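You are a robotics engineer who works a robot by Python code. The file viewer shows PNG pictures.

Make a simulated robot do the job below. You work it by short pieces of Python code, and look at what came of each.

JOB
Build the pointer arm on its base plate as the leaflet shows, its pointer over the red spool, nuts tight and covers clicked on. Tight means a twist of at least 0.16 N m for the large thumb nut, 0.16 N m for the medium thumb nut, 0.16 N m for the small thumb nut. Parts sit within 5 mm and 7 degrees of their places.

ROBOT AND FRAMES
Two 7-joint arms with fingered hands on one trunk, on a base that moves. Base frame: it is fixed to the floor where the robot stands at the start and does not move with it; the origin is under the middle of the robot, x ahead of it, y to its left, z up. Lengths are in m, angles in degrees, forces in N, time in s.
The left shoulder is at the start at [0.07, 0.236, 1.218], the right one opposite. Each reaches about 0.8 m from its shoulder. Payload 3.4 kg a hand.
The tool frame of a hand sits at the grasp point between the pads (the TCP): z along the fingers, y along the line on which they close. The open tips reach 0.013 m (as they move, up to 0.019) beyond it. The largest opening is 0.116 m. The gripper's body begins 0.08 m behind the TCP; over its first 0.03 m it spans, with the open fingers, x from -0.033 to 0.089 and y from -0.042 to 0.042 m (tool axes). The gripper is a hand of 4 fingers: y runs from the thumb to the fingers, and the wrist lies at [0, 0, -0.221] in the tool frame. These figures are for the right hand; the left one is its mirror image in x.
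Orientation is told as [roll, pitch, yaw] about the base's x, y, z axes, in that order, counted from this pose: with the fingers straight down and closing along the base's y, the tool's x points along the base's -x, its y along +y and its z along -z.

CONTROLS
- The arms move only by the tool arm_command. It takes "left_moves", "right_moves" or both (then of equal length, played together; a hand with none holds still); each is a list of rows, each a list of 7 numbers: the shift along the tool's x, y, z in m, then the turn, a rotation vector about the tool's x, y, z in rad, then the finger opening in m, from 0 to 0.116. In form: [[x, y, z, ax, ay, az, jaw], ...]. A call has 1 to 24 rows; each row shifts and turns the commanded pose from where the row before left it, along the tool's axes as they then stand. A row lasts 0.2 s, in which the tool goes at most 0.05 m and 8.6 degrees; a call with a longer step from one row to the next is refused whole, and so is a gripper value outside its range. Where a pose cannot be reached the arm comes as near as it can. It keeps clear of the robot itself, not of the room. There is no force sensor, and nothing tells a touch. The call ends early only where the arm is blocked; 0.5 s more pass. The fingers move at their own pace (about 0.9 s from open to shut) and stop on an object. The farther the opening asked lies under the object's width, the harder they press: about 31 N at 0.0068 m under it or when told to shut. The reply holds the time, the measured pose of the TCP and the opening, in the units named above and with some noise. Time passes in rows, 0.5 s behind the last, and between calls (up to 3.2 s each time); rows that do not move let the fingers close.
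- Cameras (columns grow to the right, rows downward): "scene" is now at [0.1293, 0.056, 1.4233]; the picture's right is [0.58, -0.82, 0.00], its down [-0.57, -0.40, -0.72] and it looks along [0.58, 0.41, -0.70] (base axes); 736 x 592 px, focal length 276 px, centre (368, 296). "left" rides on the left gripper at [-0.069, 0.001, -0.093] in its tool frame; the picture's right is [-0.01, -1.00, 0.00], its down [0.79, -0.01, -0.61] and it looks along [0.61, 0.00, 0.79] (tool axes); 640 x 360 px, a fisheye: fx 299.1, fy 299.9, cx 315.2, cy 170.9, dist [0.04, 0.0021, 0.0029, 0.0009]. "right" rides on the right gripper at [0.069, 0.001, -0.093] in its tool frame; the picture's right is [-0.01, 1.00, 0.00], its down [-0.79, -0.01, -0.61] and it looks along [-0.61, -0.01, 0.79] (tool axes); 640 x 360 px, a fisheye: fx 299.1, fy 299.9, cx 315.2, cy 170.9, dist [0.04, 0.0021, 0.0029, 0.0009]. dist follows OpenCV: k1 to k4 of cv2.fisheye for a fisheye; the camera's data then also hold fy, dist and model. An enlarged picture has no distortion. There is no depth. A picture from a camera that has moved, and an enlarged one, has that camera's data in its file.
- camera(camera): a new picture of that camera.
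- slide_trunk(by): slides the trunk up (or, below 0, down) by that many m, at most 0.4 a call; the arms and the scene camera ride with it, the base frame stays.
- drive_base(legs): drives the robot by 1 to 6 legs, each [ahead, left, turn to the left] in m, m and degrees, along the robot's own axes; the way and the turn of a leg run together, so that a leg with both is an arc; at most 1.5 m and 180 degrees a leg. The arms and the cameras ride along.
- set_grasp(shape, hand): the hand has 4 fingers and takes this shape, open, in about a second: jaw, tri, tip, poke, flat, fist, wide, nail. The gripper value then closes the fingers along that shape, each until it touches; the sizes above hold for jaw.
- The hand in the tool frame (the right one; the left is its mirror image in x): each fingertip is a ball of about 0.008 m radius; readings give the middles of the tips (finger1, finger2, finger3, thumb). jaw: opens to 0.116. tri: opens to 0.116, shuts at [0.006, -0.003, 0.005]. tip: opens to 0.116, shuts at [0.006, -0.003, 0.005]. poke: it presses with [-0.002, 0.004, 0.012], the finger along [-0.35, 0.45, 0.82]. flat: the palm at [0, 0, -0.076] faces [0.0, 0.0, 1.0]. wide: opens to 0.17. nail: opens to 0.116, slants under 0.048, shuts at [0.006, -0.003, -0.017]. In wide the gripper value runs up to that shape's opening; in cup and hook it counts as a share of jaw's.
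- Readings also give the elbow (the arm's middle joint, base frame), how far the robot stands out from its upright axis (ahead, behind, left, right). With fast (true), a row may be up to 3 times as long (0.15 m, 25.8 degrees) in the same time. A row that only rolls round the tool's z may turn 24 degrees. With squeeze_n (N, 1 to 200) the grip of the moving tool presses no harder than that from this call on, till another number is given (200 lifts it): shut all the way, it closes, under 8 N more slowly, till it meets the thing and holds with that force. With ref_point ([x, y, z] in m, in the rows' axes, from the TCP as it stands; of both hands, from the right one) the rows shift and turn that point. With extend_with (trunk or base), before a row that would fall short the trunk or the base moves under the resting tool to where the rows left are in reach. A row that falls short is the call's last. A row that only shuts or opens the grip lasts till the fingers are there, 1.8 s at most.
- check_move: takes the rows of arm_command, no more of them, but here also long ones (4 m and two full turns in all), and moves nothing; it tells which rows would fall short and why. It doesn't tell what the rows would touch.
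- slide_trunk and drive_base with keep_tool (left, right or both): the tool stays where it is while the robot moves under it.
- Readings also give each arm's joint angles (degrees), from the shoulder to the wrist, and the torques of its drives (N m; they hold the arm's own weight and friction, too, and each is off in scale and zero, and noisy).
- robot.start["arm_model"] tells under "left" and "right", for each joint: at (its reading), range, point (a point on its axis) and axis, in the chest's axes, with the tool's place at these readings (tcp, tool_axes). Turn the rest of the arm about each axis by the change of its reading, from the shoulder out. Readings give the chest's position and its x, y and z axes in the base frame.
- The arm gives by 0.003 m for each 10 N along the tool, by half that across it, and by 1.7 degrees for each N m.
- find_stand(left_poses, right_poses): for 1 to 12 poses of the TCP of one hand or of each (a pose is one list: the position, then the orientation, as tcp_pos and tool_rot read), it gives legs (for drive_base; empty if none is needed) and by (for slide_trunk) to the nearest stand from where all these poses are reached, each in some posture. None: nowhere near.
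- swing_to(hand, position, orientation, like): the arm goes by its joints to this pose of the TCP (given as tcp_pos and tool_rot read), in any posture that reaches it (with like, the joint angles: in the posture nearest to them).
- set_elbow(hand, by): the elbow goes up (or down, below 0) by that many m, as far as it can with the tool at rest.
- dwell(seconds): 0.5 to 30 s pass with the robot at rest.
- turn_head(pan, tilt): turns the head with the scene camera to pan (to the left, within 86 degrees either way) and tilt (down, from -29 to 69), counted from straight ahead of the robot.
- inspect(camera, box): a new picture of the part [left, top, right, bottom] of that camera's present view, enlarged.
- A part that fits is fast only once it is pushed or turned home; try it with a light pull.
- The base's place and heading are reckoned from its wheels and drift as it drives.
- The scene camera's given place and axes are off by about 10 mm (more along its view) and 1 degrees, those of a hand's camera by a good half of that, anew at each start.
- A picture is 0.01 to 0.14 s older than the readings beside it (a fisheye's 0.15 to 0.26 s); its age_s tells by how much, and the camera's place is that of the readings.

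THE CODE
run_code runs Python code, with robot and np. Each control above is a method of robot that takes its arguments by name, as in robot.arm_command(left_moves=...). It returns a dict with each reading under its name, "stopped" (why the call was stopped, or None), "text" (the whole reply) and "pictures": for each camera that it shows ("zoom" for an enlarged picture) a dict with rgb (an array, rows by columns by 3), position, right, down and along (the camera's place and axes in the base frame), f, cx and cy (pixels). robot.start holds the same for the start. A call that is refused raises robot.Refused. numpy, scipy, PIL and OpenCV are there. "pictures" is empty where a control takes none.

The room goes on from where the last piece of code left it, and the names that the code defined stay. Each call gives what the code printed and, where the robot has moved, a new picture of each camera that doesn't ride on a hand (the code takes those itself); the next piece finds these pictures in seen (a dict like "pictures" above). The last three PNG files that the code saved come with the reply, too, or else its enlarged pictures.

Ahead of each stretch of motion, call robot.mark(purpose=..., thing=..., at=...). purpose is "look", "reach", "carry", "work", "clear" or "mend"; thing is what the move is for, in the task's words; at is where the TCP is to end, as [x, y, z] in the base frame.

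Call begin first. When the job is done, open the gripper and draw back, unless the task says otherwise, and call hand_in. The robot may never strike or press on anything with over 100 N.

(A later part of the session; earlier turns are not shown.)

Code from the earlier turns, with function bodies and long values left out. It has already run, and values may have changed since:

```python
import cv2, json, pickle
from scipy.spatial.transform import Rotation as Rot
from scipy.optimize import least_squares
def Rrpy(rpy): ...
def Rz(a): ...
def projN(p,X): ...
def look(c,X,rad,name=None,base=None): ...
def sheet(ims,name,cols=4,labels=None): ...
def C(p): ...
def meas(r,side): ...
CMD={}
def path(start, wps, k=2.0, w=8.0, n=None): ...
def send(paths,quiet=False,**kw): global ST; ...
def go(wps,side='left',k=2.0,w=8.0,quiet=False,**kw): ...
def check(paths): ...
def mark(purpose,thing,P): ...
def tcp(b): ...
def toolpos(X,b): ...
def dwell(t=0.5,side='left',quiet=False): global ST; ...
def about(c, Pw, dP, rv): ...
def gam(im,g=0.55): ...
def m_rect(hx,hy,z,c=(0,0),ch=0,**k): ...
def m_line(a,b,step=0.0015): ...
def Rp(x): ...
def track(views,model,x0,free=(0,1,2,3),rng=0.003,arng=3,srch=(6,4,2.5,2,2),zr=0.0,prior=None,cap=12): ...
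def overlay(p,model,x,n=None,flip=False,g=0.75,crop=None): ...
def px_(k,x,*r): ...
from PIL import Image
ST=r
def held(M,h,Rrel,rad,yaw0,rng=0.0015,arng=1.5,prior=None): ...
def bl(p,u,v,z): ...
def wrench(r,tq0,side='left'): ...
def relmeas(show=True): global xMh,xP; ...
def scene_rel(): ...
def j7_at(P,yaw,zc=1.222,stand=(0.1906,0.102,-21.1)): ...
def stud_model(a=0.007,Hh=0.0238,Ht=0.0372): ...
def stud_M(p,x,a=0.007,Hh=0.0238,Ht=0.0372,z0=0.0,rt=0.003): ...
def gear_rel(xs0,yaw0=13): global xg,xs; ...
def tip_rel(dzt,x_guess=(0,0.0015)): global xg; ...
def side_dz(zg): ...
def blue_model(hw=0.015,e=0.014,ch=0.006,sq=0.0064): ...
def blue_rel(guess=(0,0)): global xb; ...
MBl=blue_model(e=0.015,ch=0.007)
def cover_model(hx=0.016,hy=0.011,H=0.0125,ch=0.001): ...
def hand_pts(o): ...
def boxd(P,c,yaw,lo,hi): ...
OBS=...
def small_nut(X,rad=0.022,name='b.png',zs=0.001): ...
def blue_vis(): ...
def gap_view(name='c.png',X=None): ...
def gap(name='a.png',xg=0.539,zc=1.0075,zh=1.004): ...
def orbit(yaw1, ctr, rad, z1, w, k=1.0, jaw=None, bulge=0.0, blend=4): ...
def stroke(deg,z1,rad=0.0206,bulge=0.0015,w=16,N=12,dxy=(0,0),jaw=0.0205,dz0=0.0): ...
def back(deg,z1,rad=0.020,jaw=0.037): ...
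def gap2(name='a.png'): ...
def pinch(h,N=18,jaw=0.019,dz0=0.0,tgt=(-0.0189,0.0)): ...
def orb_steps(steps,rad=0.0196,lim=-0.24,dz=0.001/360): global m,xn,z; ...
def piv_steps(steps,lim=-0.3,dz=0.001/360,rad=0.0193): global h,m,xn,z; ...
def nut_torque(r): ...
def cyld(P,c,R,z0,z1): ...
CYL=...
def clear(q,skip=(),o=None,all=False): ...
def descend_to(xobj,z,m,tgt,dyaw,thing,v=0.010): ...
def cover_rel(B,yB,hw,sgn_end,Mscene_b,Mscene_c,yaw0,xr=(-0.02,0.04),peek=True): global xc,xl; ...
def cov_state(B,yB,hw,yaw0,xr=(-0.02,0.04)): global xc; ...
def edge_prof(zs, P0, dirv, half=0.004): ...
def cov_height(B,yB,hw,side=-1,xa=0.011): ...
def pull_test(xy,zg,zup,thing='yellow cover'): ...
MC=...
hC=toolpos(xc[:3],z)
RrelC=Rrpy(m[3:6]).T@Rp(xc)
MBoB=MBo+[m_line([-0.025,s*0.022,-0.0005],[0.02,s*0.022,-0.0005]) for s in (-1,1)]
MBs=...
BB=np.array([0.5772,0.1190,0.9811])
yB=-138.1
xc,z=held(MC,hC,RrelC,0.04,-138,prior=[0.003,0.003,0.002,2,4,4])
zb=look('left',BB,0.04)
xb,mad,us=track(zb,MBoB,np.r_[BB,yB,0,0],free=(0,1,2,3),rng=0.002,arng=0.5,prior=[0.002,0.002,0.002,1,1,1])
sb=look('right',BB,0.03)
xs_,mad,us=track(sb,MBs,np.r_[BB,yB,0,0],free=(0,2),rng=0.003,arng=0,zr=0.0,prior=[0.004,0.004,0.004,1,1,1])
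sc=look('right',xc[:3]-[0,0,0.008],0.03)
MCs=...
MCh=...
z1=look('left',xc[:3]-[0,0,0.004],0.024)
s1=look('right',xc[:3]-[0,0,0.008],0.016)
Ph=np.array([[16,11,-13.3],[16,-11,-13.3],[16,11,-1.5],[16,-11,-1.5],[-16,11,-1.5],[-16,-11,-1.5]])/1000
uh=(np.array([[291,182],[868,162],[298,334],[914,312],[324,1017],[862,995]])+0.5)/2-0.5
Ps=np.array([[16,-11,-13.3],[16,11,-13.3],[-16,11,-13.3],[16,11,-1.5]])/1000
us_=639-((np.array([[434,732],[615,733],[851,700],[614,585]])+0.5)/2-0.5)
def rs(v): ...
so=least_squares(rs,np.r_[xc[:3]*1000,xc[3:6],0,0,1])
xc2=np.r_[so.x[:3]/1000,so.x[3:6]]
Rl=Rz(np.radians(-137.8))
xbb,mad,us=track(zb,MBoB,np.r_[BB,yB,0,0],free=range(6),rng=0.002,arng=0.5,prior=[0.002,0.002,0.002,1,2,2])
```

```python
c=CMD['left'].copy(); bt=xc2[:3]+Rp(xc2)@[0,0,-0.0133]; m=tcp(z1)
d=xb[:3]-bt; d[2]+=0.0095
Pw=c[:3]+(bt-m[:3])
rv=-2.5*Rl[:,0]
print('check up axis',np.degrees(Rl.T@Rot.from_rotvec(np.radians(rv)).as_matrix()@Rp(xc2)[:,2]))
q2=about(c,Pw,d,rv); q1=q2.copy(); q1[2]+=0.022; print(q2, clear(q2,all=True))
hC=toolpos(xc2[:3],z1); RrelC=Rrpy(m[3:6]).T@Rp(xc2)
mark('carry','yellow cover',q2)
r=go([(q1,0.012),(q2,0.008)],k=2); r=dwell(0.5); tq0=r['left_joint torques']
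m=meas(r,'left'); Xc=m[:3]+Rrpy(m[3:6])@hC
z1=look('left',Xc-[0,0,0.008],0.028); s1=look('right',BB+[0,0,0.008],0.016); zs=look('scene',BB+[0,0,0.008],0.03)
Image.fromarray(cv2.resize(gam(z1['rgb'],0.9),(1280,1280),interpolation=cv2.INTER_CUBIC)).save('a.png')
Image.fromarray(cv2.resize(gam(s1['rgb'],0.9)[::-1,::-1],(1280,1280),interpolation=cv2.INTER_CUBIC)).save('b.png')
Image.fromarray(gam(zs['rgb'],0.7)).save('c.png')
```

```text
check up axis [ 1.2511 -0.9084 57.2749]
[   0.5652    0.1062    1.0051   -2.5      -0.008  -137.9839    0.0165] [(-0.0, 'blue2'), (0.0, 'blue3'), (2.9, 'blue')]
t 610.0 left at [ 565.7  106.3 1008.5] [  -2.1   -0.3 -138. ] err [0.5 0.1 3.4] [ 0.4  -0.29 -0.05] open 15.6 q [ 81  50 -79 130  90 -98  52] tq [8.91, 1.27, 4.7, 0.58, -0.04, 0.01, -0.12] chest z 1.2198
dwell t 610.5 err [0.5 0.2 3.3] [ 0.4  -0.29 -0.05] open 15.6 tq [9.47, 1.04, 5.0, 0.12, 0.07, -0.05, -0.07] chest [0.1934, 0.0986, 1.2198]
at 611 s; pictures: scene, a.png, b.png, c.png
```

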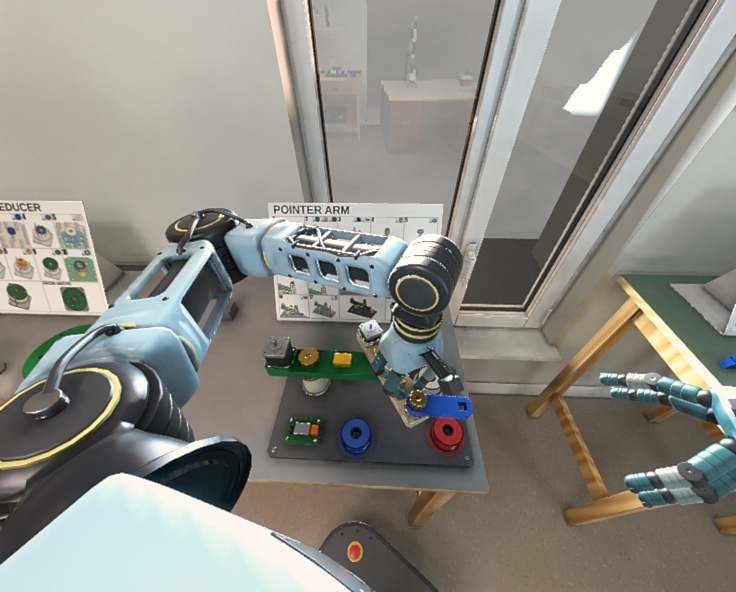

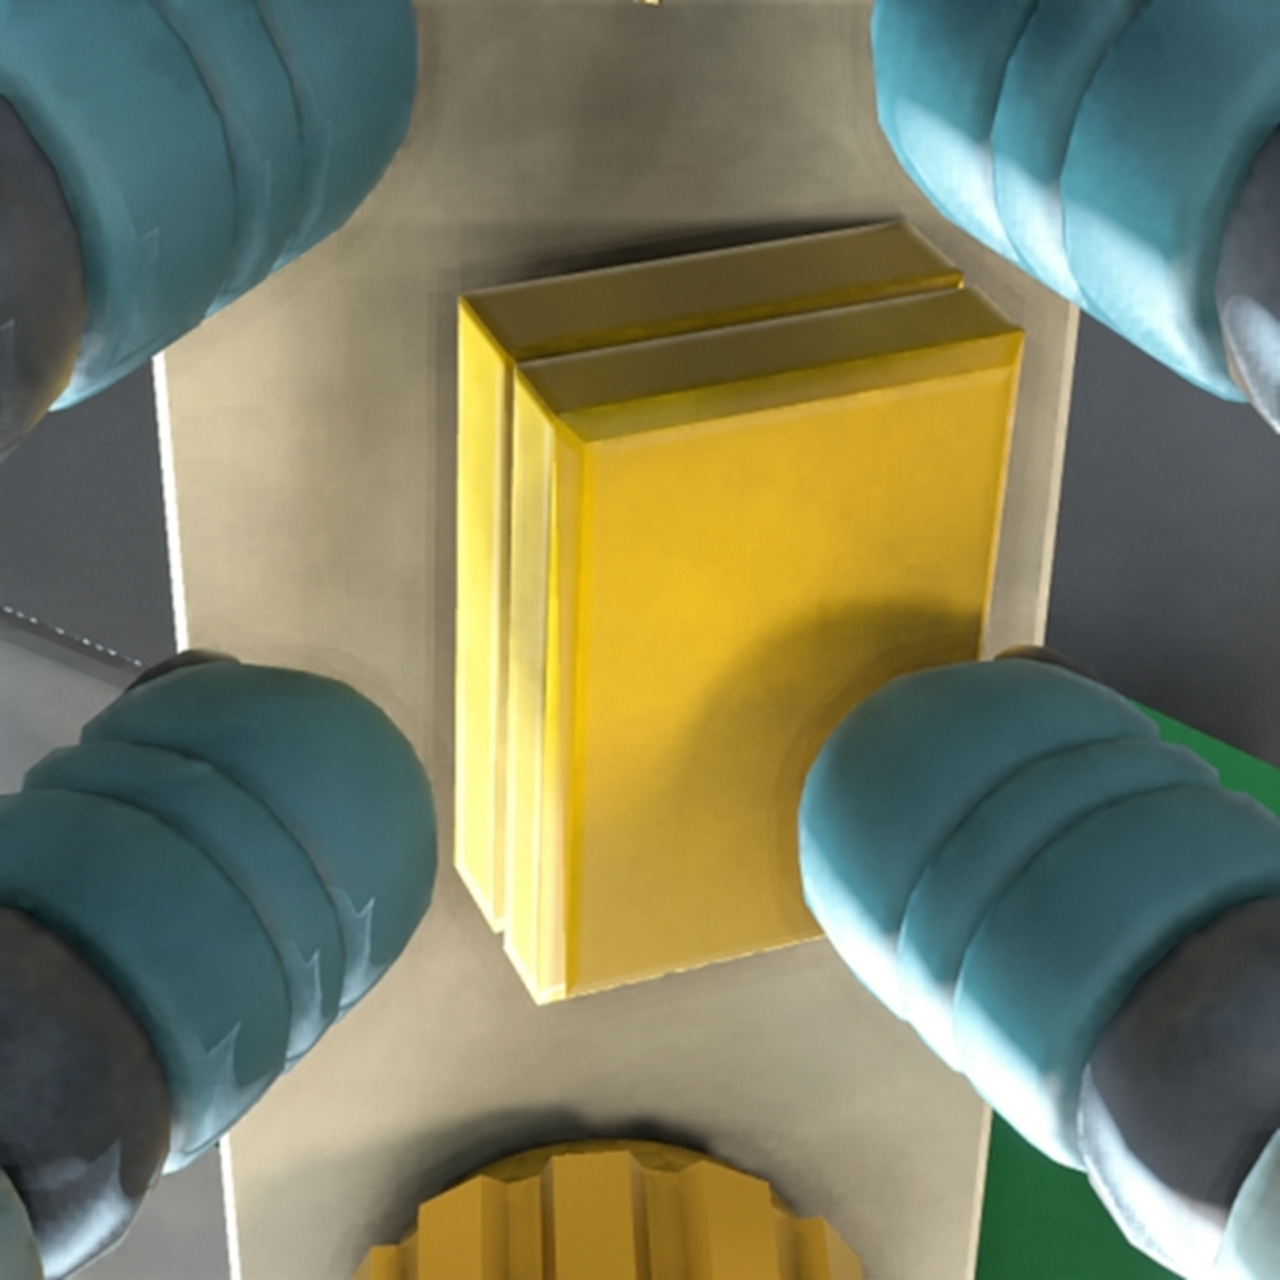

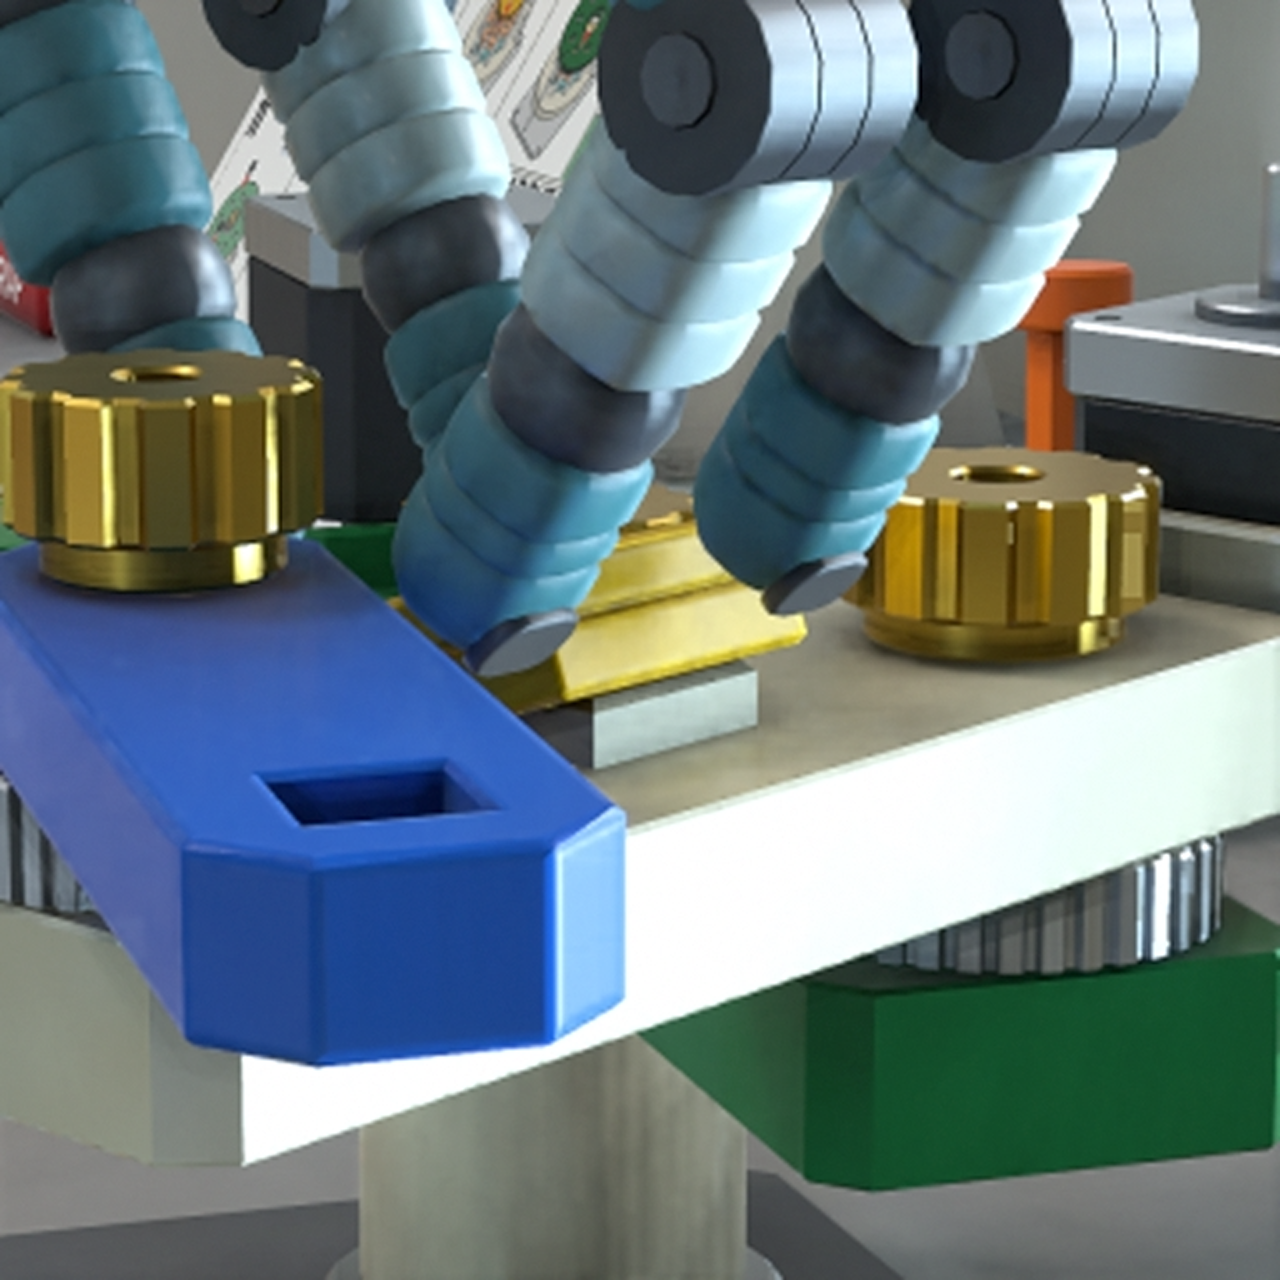

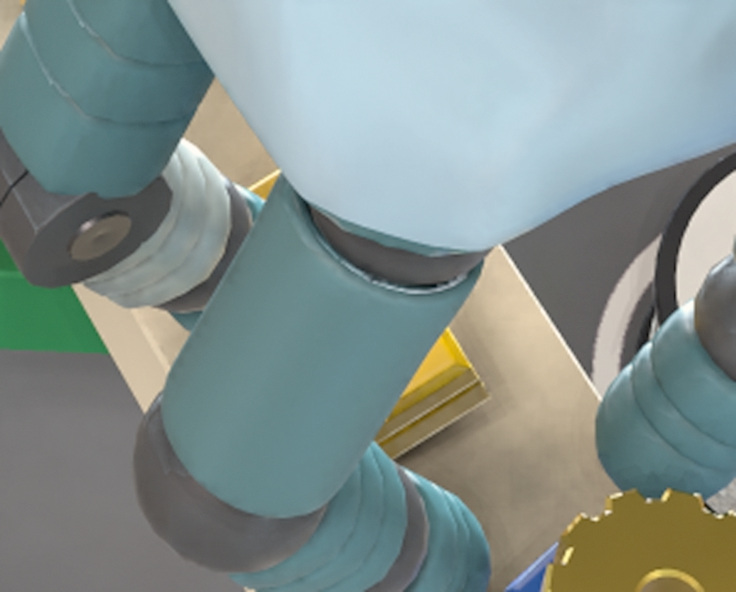

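```python
Ph=np.array([[16,11,-13.3],[16,-11,-13.3],[16,11,-1.5],[16,-11,-1.5],[-16,11,-13.3],[-16,11,-1.5]])/1000
uh=(np.array([[460,297],[900,221],[555,415],[1022,333],[455,863],[540,1002]])+0.5)/2-0.5
Ps=np.array([[16,11,-13.3],[-16,11,-13.3]])/1000
us_=639-((np.array([[567,703],[805,638]])+0.5)/2-0.5)
Pb=np.array([[11,6,0],[-11,6,0],[-11,6,4.2]])/1000; ub=639-((np.array([[594,768],[756,724],[756,672]])+0.5)/2-0.5)
Ml=[m_line([-0.03,s*0.022,-0.0005],[0.012,s*0.022,-0.0005],0.001) for s in (-1,1)]
xl,mad,us=track(z1,Ml,np.r_[xb[:3],-137.8,0,0],free=(0,1,2,3),rng=0.002,arng=0.5,prior=[0.002,0.002,0.003,1,1,1]); px_('link hand',xl,mad,us)
def rs(v):
    x=np.r_[v[:3]/1000,v[3:6]]; R=Rp(x); o=np.array([v[6],0,v[7]])/1000
    a=projN(C(z1),(Ph)@R.T+x[:3])-uh; b=projN(C(s1),(Ps)@R.T+x[:3]+o)-us_; c=projN(C(s1),Pb@Rp(xl).T+xl[:3]+Rl[:,0]*v[8]/1000+o)-ub
    return np.r_[a.ravel()*0.5,b.ravel(),c.ravel(),v[8]/2]
so=least_squares(rs,np.r_[BB*1000+[0,0,18],-138,0,0,0,0,0]); print(np.round(so.x,2),np.round(so.fun,1))
xc2=np.r_[so.x[:3]/1000,so.x[3:6]]; Rl=Rz(np.radians(xl[3])); B0=xl[:3]+Rl[:,0]*so.x[8]/1000
print('up',np.degrees(np.arcsin(Rl.T@Rp(xc2)[:,2]))[:2],'x axis',Rl.T@Rp(xc2)[:,0])
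for P in ([16,11,-13.3],[16,-11,-13.3],[-16,11,-13.3],[-16,-11,-13.3],[16,11,-1.5],[16,-11,-1.5],[-16,11,-1.5],[-16,-11,-1.5],[0,0,0],[0,0,-13.3]):
    print(P,np.round(Rl.T@(Rp(xc2)@np.array(P)/1000+xc2[:3]-B0)*1000,1))
print(ST['left_fingertips']); 
ft=ST['left_fingertips']
for k_,v in (ft.items() if isinstance(ft,dict) else enumerate(ft)): print(k_,np.round(Rl.T@(np.array(v)-B0)*1000,1))
print('tcp',np.round(Rl.T@(m[:3]-B0)*1000,1))
```

```text
link hand [578.73 118.34 980.3 ] yaw -137.90 tilt [0. 0.] 0.14 0.5
[ 574.3   123.68  996.1  -137.67  -13.32  -14.11   -2.42    0.07   -0.58] [-0.9 -1.1  0.4 -0.5 -0.3  0.4  0.3 -0.2  0.4  0.4  0.5  1.4  1.1 -0.  -1.4 -0.6  0.4  2.7 -0.1  0.6 -0.2 -2.8 -0.3]
up [  1.2357 -19.2692] x axis [ 0.9994 -0.0197 -0.0297]
[16, 11, -13.3] [16.3  7.5  6.4]
[16, -11, -13.3] [ 15.7 -13.2  -0.9]
[-16, 11, -13.3] [-15.7   8.2   7.3]
[-16, -11, -13.3] [-16.3 -12.6   0.1]
[16, 11, -1.5] [16.6  3.6 17.5]
[16, -11, -1.5] [ 15.9 -17.1  10.3]
[-16, 11, -1.5] [-15.4   4.3  18.5]
[-16, -11, -1.5] [-16.  -16.5  11.2]
[0, 0, 0] [ 0.3 -6.9 15.8]
[0, 0, -13.3] [ 0.  -2.5  3.2]
[[-0.0189, 0.0163, 0.0047], [0.0187, 0.0157, 0.0052], [0.0197, -0.0165, 0.0049], [-0.019, -0.0159, 0.005]]
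0 [ 512.4 -324.9 -975.6]
1 [ 484.9 -299.3 -975.1]
2 [ 505.8 -274.7 -975.4]
3 [ 534.1 -301.1 -975.3]
tcp [18.3  0.1 28.1]
at 611 s; pictures: none, as the robot has not moved
```

```python
print(OBS.get('blue'),OBS.get('blue2'),OBS.get('blue3'),CYL)
for e in MBl: print(np.round(e['P'].min(0)*1000,1),np.round(e['P'].max(0)*1000,1),e['vis'])
zb2=look('left',np.array([0.545,0.075,1.0]),0.05,'a.png')
```

```text
(array([0.5355, 0.0816]), -80, [-0.008, -0.015, 0.99], [0.085, 0.015, 1.005]) (array([0.5355, 0.0816]), -80, [-0.015, -0.008, 0.99], [0.085, 0.008, 1.005]) None {'nutL': ([0.5854, 0.2931], 0.02, 0.95, 0.971), 'nutM': (array([0.6174, 0.1551]), 0.016, 0.98, 0.998), 'gearS': (array([0.5355, 0.0816]), 0.018, 0.98, 0.991), 'nutS': (array([0.5355, 0.0816]), 0.013, 1.0, 1.021), 'gearM': ([0.6185, 0.1555], 0.023, 0.95, 0.965), 'blue3': (array([0.5355, 0.0816]), 0.0165, 0.99, 1.005)}
[-15.  -15.   -0.3] [85.  15.  -0.3] None
[-8.5 -7.7  0. ] [8.5 7.7 0. ] None
[63.6 -6.4  0. ] [76.4  6.4  0. ] None
at 611 s; pictures: a.png
```

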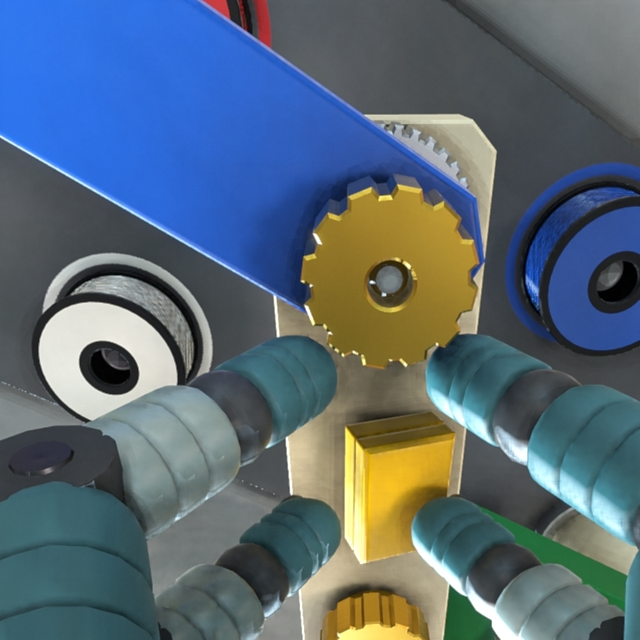

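```python
c=CMD['left'].copy(); B1=B0.copy(); RlB=Rl.copy()
qd=c.copy(); qd[3:5]=[-0.3,0.3]; qd[:3]+=Rl@[-0.0045,0,-0.012]; qd[6]=0.039
qo=qd.copy(); qo[2]=c[2]-0.001
print(clear(qd,all=True),clear(qd,o=0.017,all=True))
mark('mend','yellow cover',qd)
r=go([(qo,0.005),(qd,0.006)],k=1.2,squeeze_n=5); r=dwell(0.5); tq0=r['left_joint torques']
def views3(X=None,rad=0.028):
    global z1,s1,zs
    X=BB+[0,0,0.008] if X is None else X
    z1=look('left',X,rad); s1=look('right',X,0.016); zs=look('scene',X,0.03)
    sheet([gam(z1['rgb'],0.9),cv2.resize(gam(s1['rgb'],0.9)[::-1,::-1][120:520,120:520],(640,640),interpolation=cv2.INTER_CUBIC)],'a.png',cols=2)
views3(); print(np.round(Rl.T@(meas(r,'left')[:3]-B1)*1000,1))
```

```text
[(-0.8, 'beige'), (9.4, 'gearS'), (10.9, 'blue3')] [(-4.0, 'beige'), (2.3, 'gearS'), (3.5, 'blue2')]
t 611.8 left at [569.3 110.6 997.7] [  -0.2    0.  -137.9] err [0.8 1.4 4.6] [ 0.1  -0.3   0.05] open 37.9 q [ 80  52 -80 131  87 -96  52] tq [8.63, 1.58, 4.84, 0.64, -0.1, 0.02, -0.06] chest z 1.2198
dwell t 612.3 err [0.7 1.4 4.4] [ 0.1  -0.3   0.05] open 37.9 tq [8.87, 0.88, 5.15, 0.38, 0.06, -0.02, -0.07] chest [0.1934, 0.0986, 1.2198]
[12.8 -0.6 17.2]
at 612 s; pictures: scene, a.png
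```

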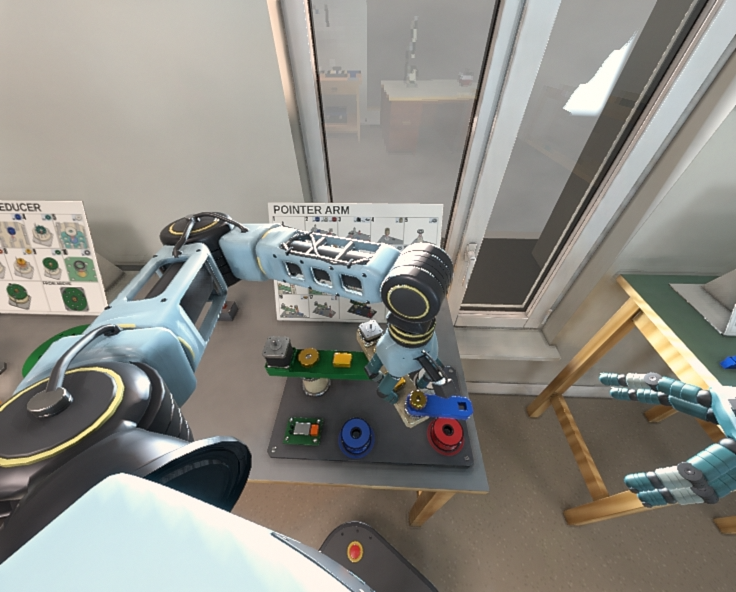

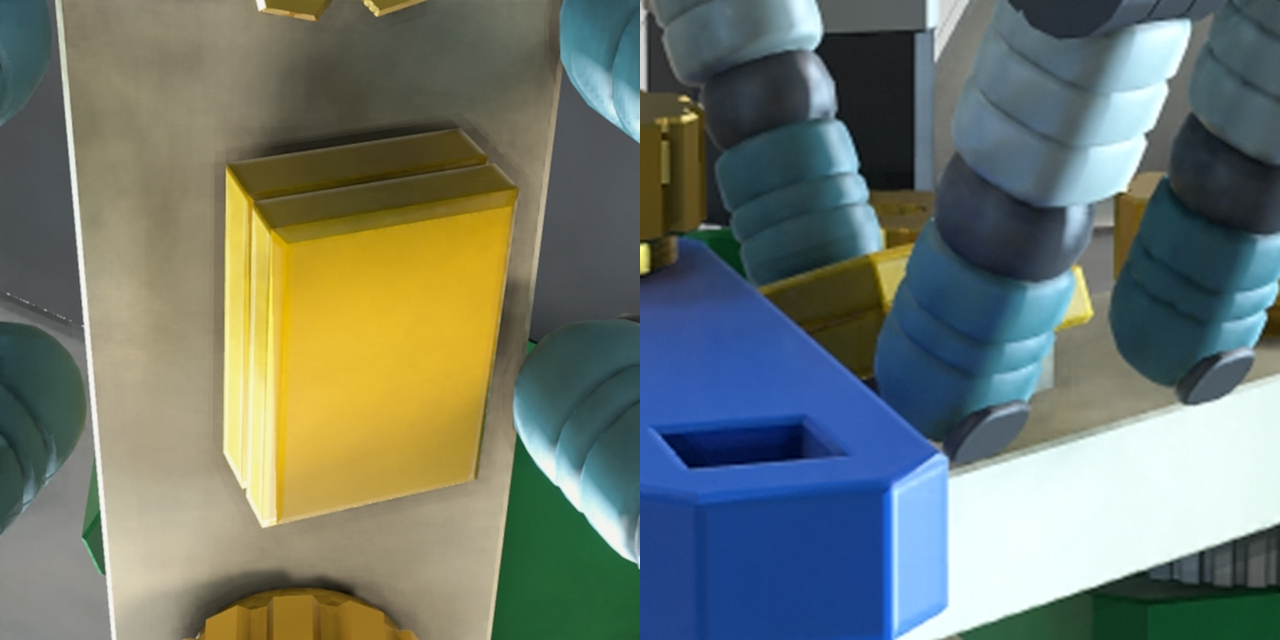

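```python
c=CMD['left'].copy(); q1=c.copy(); q1[2]-=0.001; q1[6]=0.035; q2=q1.copy(); q2[6]=0.0305; q3=q1.copy(); q3[6]=0.026
mark('mend','yellow cover',q3)
r=send({'left':np.array([q1,q2,q3])},squeeze_n=5); views3(); print(np.round(Rl.T@(meas(r,'left')[:3]-B1)*1000,1), r['left_fingertips'])
```

```text
t 613.4 left at [567.7 109.3 995.9] [  -0.2    0.  -137.9] err [-0.8  0.1  3.8] [ 0.1  -0.3   0.05] open 26.9 q [ 80  52 -80 131  86 -96  52] tq [9.28, 0.79, 4.94, 0.26, 0.01, -0.05, -0.06] chest z 1.2198
[14.8 -0.6 15.6] [[-0.0192, 0.0198, 0.0039], [0.0194, 0.0206, 0.0046], [0.0185, -0.0192, 0.0034], [-0.0193, -0.0211, 0.0039]]
at 613 s; pictures: scene, a.png
```

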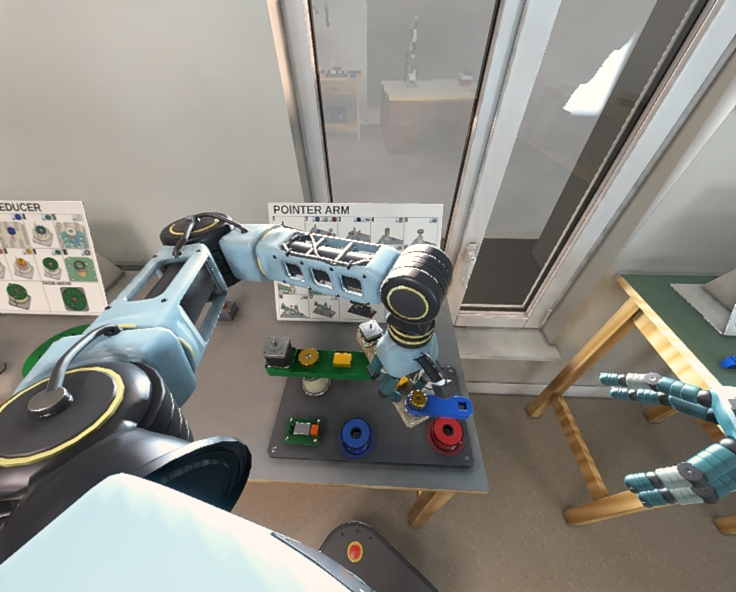

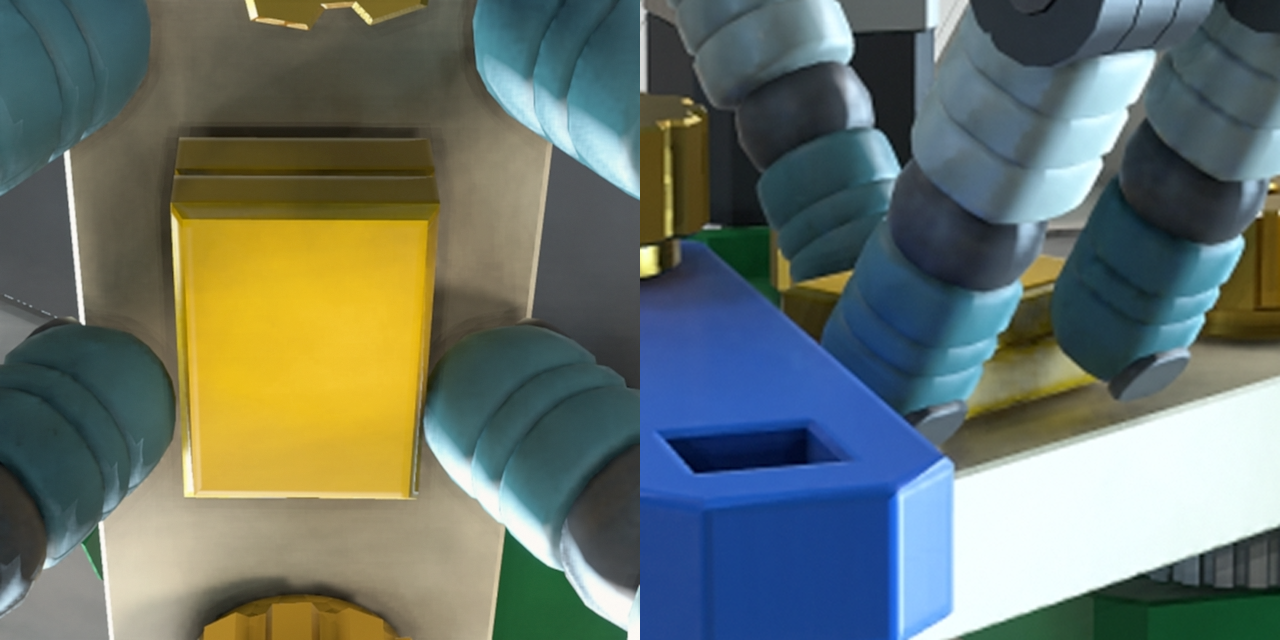

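```python
def cov_now():
    global xc,xl
    MCh2=MCh+[m_line([-0.013,s*0.011,-0.0015],[0.014,s*0.011,-0.0015],0.001) for s in (-1,1)]
    xc,mad,us=track(z1,MCh2,np.r_[B1+[0,0,0.014],-137.9,0,0],free=range(6),rng=0.0015,arng=1,zr=0.001,prior=[0.003,0.003,0.003,2,2,2]); px_('cover',xc,mad,us)
    xl,mad,us=track(z1,Ml,np.r_[B1,-137.9,0,0],free=(0,1,2,3),rng=0.002,arng=0.5,prior=[0.002,0.002,0.003,1,1,1]); px_('link hand',xl,mad,us)
    print('cover top rel. link',np.round(Rl.T@(xc[:3]-xl[:3])*1000,1),' rel B1',np.round(Rl.T@(xc[:3]-B1)*1000,1))
    return MCh2
M2=cov_now()
s2=look('right',BB+Rl@[0,0.011,0.001],0.008)
sheet([overlay(dict(z1,rgb=overlay(z1,M2,xc,g=0.9)),Ml,xl,g=1),cv2.resize(gam(s2['rgb'],0.7)[::-1,::-1][200:440,200:440],(640,640),interpolation=cv2.INTER_CUBIC),gam(zs['rgb'],0.7)],'a.png',cols=3)
```

```text
cover [578.11 117.98 995.68] yaw -137.93 tilt [0.22 1.15] 0.22 0.9
link hand [578.67 119.31 980.9 ] yaw -137.82 tilt [0. 0.] 0.28 0.41
cover top rel. link [ 1.3  0.6 14.8]  rel B1 [ 1.3 -0.1 15.4]
at 613 s; pictures: none, as the robot has not moved
```

View a.png

```text
The path a.png is not an absolute path, it should start with `/`. Maybe you meant /a.png?
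```

```python
import os; print(os.getcwd())
sheet([overlay(dict(z1,rgb=overlay(z1,M2,xc,g=0.9)),Ml,xl,g=1),cv2.resize(gam(s2['rgb'],0.7)[::-1,::-1][200:440,200:440],(640,640),interpolation=cv2.INTER_CUBIC)],'b.png',cols=2)
Image.fromarray(gam(zs['rgb'],0.7)).save('c.png')
```

```text
/workdir/runs/start0
at 613 s; pictures: b.png, c.png
```

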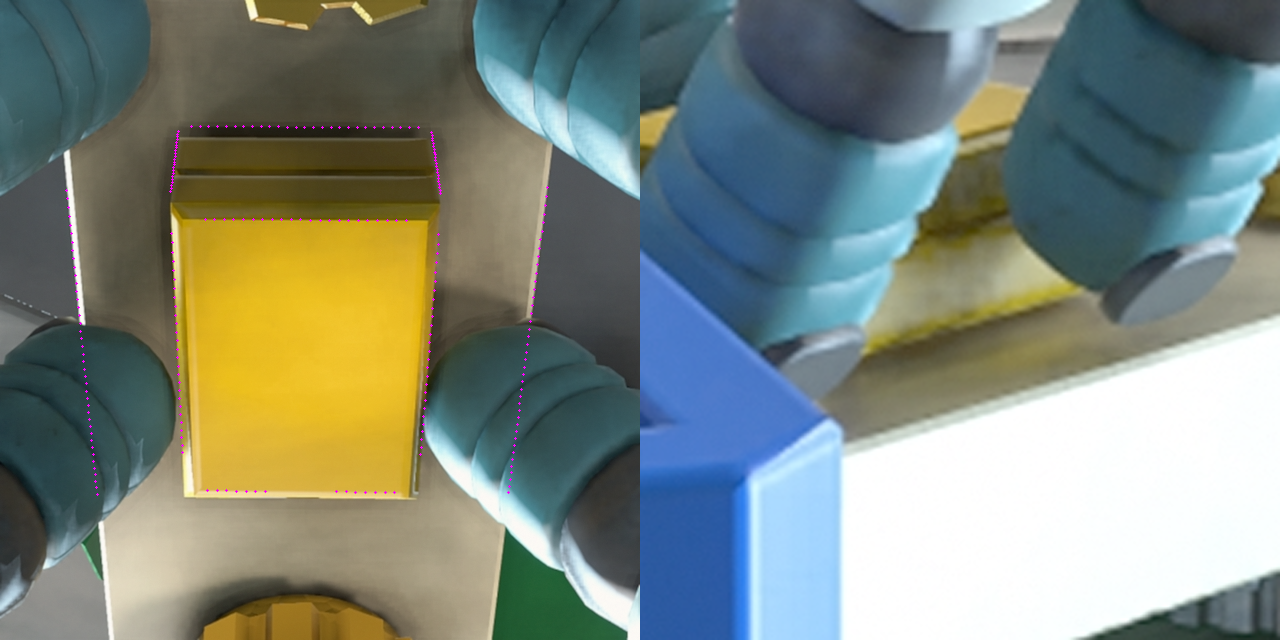

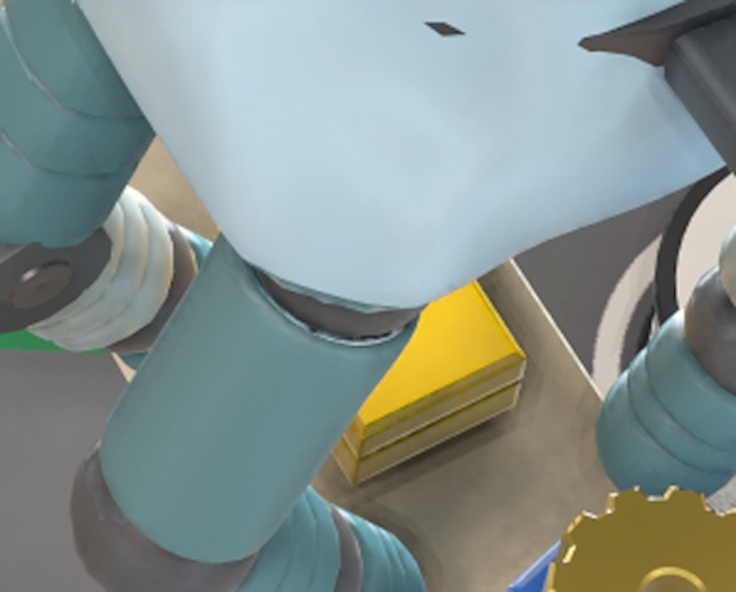

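```python
c=CMD['left'].copy(); m=meas(ST,'left'); e=np.array([0.0,0.0007,0.0038])
far=np.array([0.019,0,0.0048]); Pw=c[:3]+Rrpy(c[3:6])@far
tgt=B1+Rl@[-0.001,0,0.014+0.0097+0.003]-e
qp=about(c,Pw,tgt-Pw,-14*Rl[:,1]); qp[6]=0.0
q1=about(c,Pw,np.r_[0,0,(tgt-Pw)[2]*0.85],-8*Rl[:,1]); q1[6]=0.026
print(qp,clear(qp,all=True)); qq=qp.copy(); qq[2]-=0.004-0.0038; print(clear(qq,all=True))
pth=path(c,[(q1,0.008),(qp,0.006)],k=1.2); print(len(pth)); print(np.round(pth*[1000,1000,1000,1,1,1,1000],1))
print(check({'left':pth}) if False else '')
mark('reach','yellow cover',qp)
r=send({'left':pth},squeeze_n=20); r=dwell(0.5); tq0=r['left_joint torques']; views3(); print(r['left_fingertips'])
mm=meas(r,'left'); print('far pair rel boss',np.round(Rl.T@(mm[:3]+Rrpy(mm[3:6])@far-B1)*1000,1))
```

```text
[   0.567     0.1071    1.0124   -0.2799  -13.7    -137.9862    0.    ] [(0.7, 'nutS'), (0.9, 'blue3'), (1.7, 'blue2')]
[(0.7, 'nutS'), (0.8, 'blue3'), (1.6, 'blue2')]
4
[[ 568.7  109.3  995.6   -0.3   -1.4 -138.    26. ]
 [ 569.   109.6 1003.7   -0.3   -5.5 -138.    25.9]
 [ 568.   108.4 1010.3   -0.3  -10.8 -138.    12.2]
 [ 567.   107.1 1012.4   -0.3  -13.7 -138.     0. ]]

t 614.8 left at [ 568.9  108.4 1017.4] [   0.1  -13.7 -138. ] err [1.8 1.3 5. ] [ 0.38 -0.   -0.05] open 1.5 q [ 77  59 -74 129  98 -89  42] tq [8.61, 1.56, 5.28, 0.24, 0.19, 0.15, -0.1] chest z 1.2198
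dwell t 615.3 err [1.9 1.3 5. ] [ 0.38 -0.   -0.05] open 0.3 tq [9.19, 0.75, 5.07, 0.18, 0.17, 0.08, -0.06] chest [0.1934, 0.0988, 1.2198]
[[-0.0184, 0.0083, 0.0051], [0.0186, 0.0045, 0.0048], [0.0194, -0.007, 0.005], [-0.0187, -0.0035, 0.0052]]
far pair rel boss [-2.8  0.9 27.9]
at 615 s; pictures: scene, a.png
```

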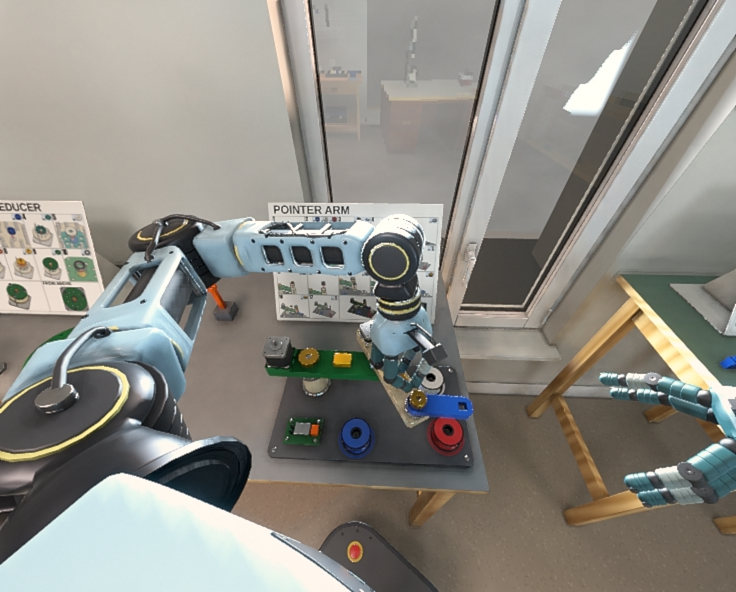

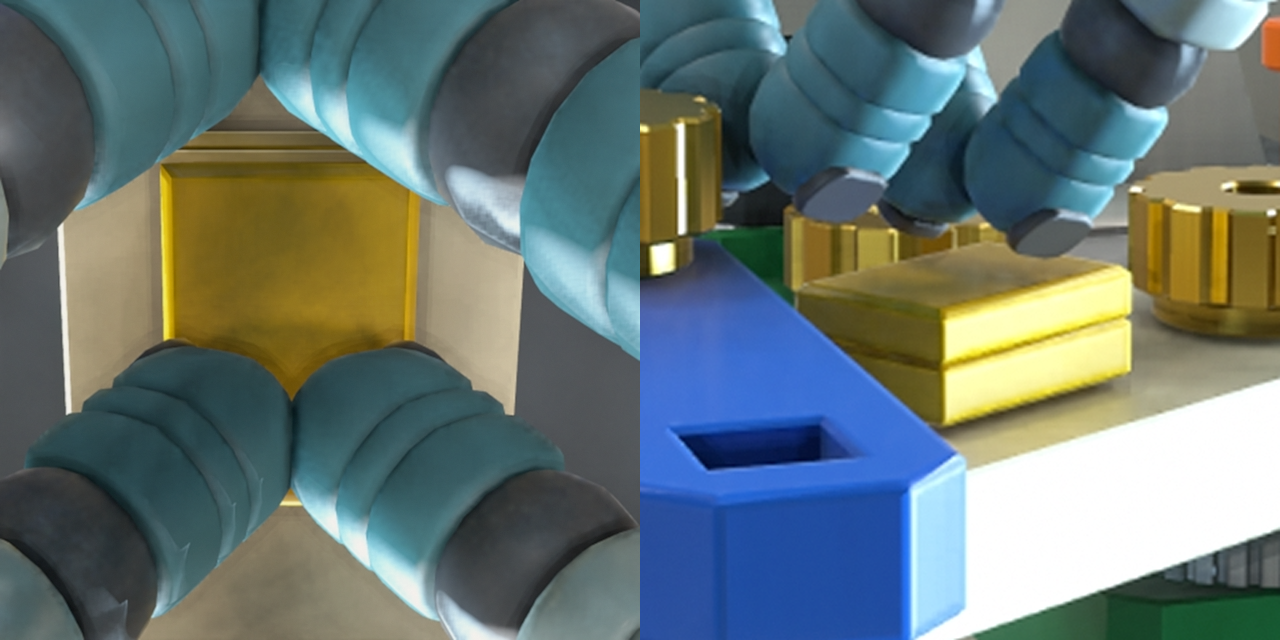

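```python
s_before=look('right',BB+Rl@[0.005,0.011,0.003],0.008)
c=CMD['left'].copy(); q=c.copy(); q[:3]+=Rl@[-0.0008,-0.0004,-0.0115]
mark('work','yellow cover',q)
r=go([(q,0.003)],k=1.2); r=dwell(0.5); print('wrench',wrench(r,tq0), r['left_fingertips'])
mm=meas(r,'left'); print('far pair rel boss',np.round(Rl.T@(mm[:3]+Rrpy(mm[3:6])@far-B1)*1000,1))
s_after=look('right',BB+Rl@[0.005,0.011,0.003],0.008)
f_=lambda s:cv2.resize(gam(s['rgb'],0.8)[::-1,::-1][140:440,170:470],(640,640),interpolation=cv2.INTER_CUBIC)
sheet([f_(s_before),f_(s_after)],'a.png',cols=2)
```

```text
t 616.8 left at [ 568.7  109.3 1009.9] [   0.2  -13.5 -138.2] err [1.4 1.4 9. ] [ 0.48  0.2  -0.25] open 0.3 q [ 76  59 -74 129  97 -88  41] tq [4.77, 1.41, 1.49, -0.11, -0.24, -0.47, -0.09] chest z 1.2202
dwell t 617.3 err [1.6 1.2 8.8] [ 0.38  0.2  -0.25] open 0.3 tq [5.53, 2.03, 1.57, -0.04, -0.36, -0.48, -0.07] chest [0.1907, 0.0995, 1.2201]
wrench [-0.28 -0.87 12.36  0.03  0.    0.  ] [[-0.0189, 0.0068, 0.0049], [0.0191, 0.0038, 0.0039], [0.019, -0.0063, 0.0042], [-0.0192, -0.0036, 0.0047]]
far pair rel boss [-3.3  0.4 20.3]
at 617 s; pictures: scene, a.png
```

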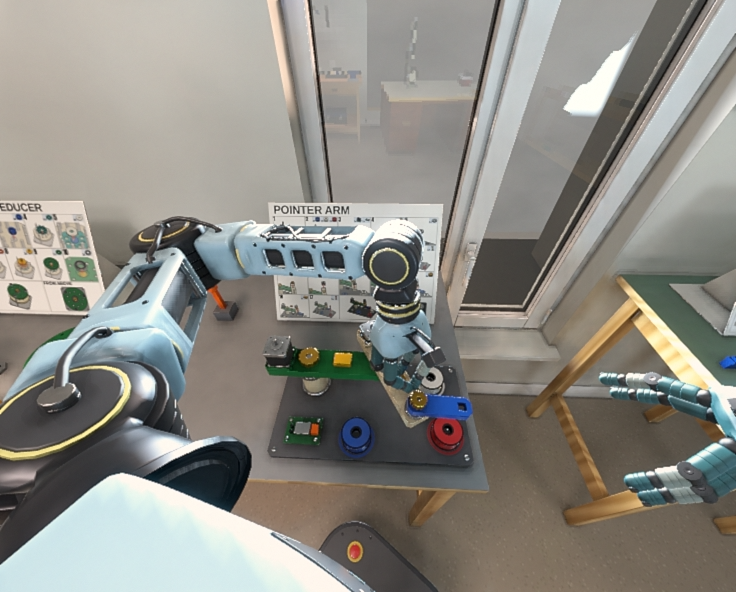

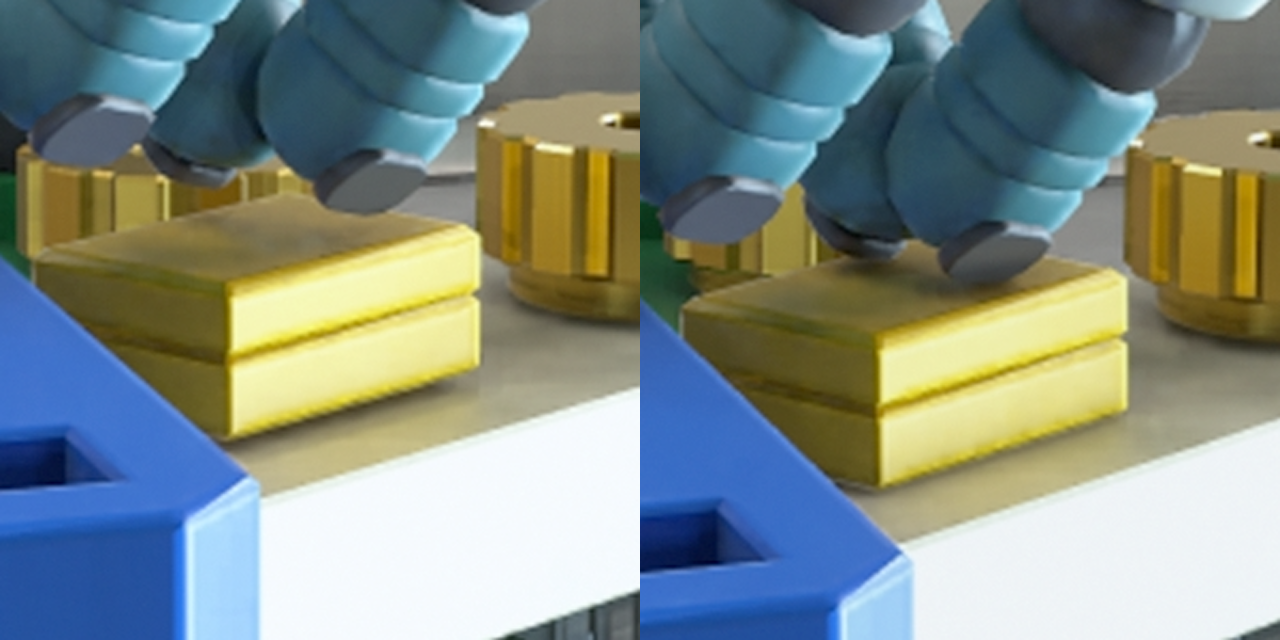

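```python
c=CMD['left'].copy(); q=c.copy(); q[2]-=0.004
mark('work','yellow cover',q)
r=go([(q,0.002)],k=1.0); print('wrench',wrench(r,tq0), r['left_fingertips'])
mm=meas(r,'left'); print('far pair rel boss',np.round(Rl.T@(mm[:3]+Rrpy(mm[3:6])@far-B1)*1000,1))
s_a2=look('right',BB+Rl@[0.005,0.011,0.003],0.008); s3=look('right',BB+Rl@[0.01,0.0,0.0],0.05)
sheet([f_(s_after),f_(s_a2),gam(s3['rgb'],0.8)[::-1,::-1]],'a.png',cols=3)
```

```text
t 618.1 left at [ 569.   107.6 1008.4] [   0.2  -13.3 -138.1] err [ 1.6 -0.3 11.5] [ 0.48  0.4  -0.15] open 0.3 q [ 76  59 -74 128  96 -88  41] tq [2.54, 1.35, -0.84, 0.09, -0.36, -0.45, -0.05] chest z 1.2203
wrench [ 1.07  0.72 21.25  0.03 -0.02 -0.02] [[-0.0189, 0.0068, 0.0049], [0.0191, 0.0038, 0.0039], [0.019, -0.0063, 0.0042], [-0.0192, -0.0036, 0.0047]]
far pair rel boss [-2.4  1.5 19.1]
at 618 s; pictures: scene, a.png
```

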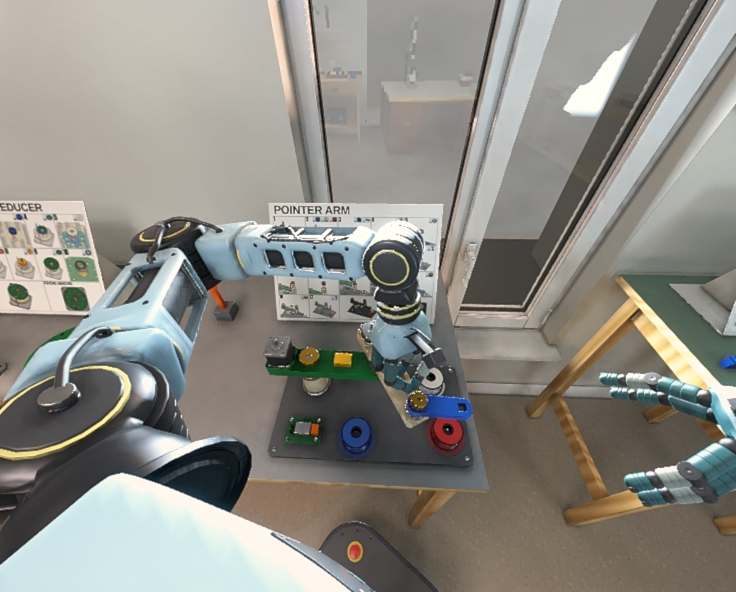

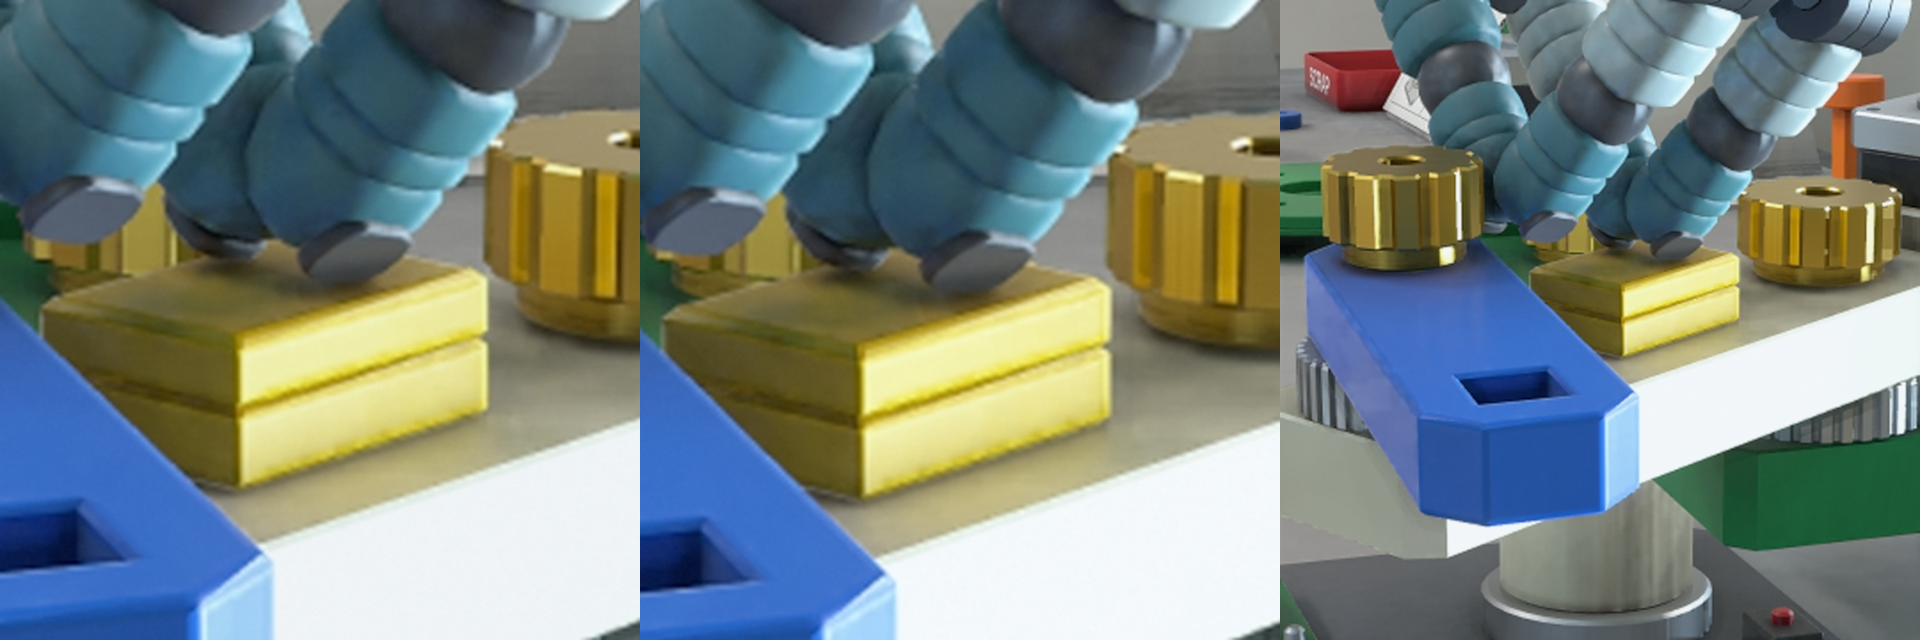

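```python
c=CMD['left'].copy(); up=c.copy(); up[2]=1.0115
qo=qd.copy(); qo[2]=1.0062; qo[6]=0.028
qm=(up+qo)/2; qm[2]=1.0105; qm[6]=0.028; qm[3:6]=up[3:6]*0.6+qo[3:6]*0.4
mark('reach','yellow cover',qd)
pth=np.vstack([path(c,[(up,0.006)],k=1.0),path(up,[(qm,0.006),(qo,0.006)],k=1.0)]); print(np.round(pth*[1000,1000,1000,1,1,1,1000],1))
r=send({'left':pth},squeeze_n=5); r=dwell(0.5); views3()
xl,mad,us=track(z1,Ml,np.r_[B1,-137.9,0,0],free=(0,1,2,3),rng=0.002,arng=0.5,prior=[0.002,0.002,0.003,1,1,1]); px_('link hand',xl,mad,us)
mm=meas(r,'left'); print('far pair rel boss',np.round(Rl.T@(mm[:3]+Rrpy(mm[3:6])@far-B1)*1000,1))
s_a3=look('right',BB+Rl@[0.005,0.011,0.003],0.008); sheet([f_(s_before),f_(s_a3)],'b.png',cols=2)
```

```text
[[ 567.4  107.9  999.3   -0.3  -13.7 -138.     0. ]
 [ 567.4  107.9 1004.2   -0.3  -13.7 -138.     0. ]
 [ 567.4  107.9 1009.1   -0.3  -13.7 -138.     0. ]
 [ 567.4  107.9 1011.5   -0.3  -13.7 -138.     0. ]
 [ 567.7  108.3 1011.    -0.3  -10.7 -138.    14.8]
 [ 568.3  108.9 1008.2   -0.3   -3.7 -138.    28. ]
 [ 568.5  109.2 1006.2   -0.3    0.3 -138.    28. ]]
t 620.1 left at [ 567.9  109.7 1009.8] [   0.1    0.  -138.1] err [-0.6  0.5  3.6] [ 0.4  -0.3  -0.15] open 26.6 q [ 80  52 -78 132  88 -97  52] tq [9.68, 0.32, 4.82, 0.55, -0.1, -0.1, -0.03] chest z 1.2227
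dwell t 620.6 err [-0.5  0.3  3.6] [ 0.4  -0.2  -0.15] open 26.6 tq [9.14, 1.24, 5.21, 0.22, 0.02, -0.01, -0.04] chest [0.1931, 0.0992, 1.2227]
link hand [578.56 119.5  979.81] yaw -137.51 tilt [0. 0.] 0.29 0.62
far pair rel boss [-4.6 -0.5 24.7]
at 621 s; pictures: scene, a.png, b.png
```

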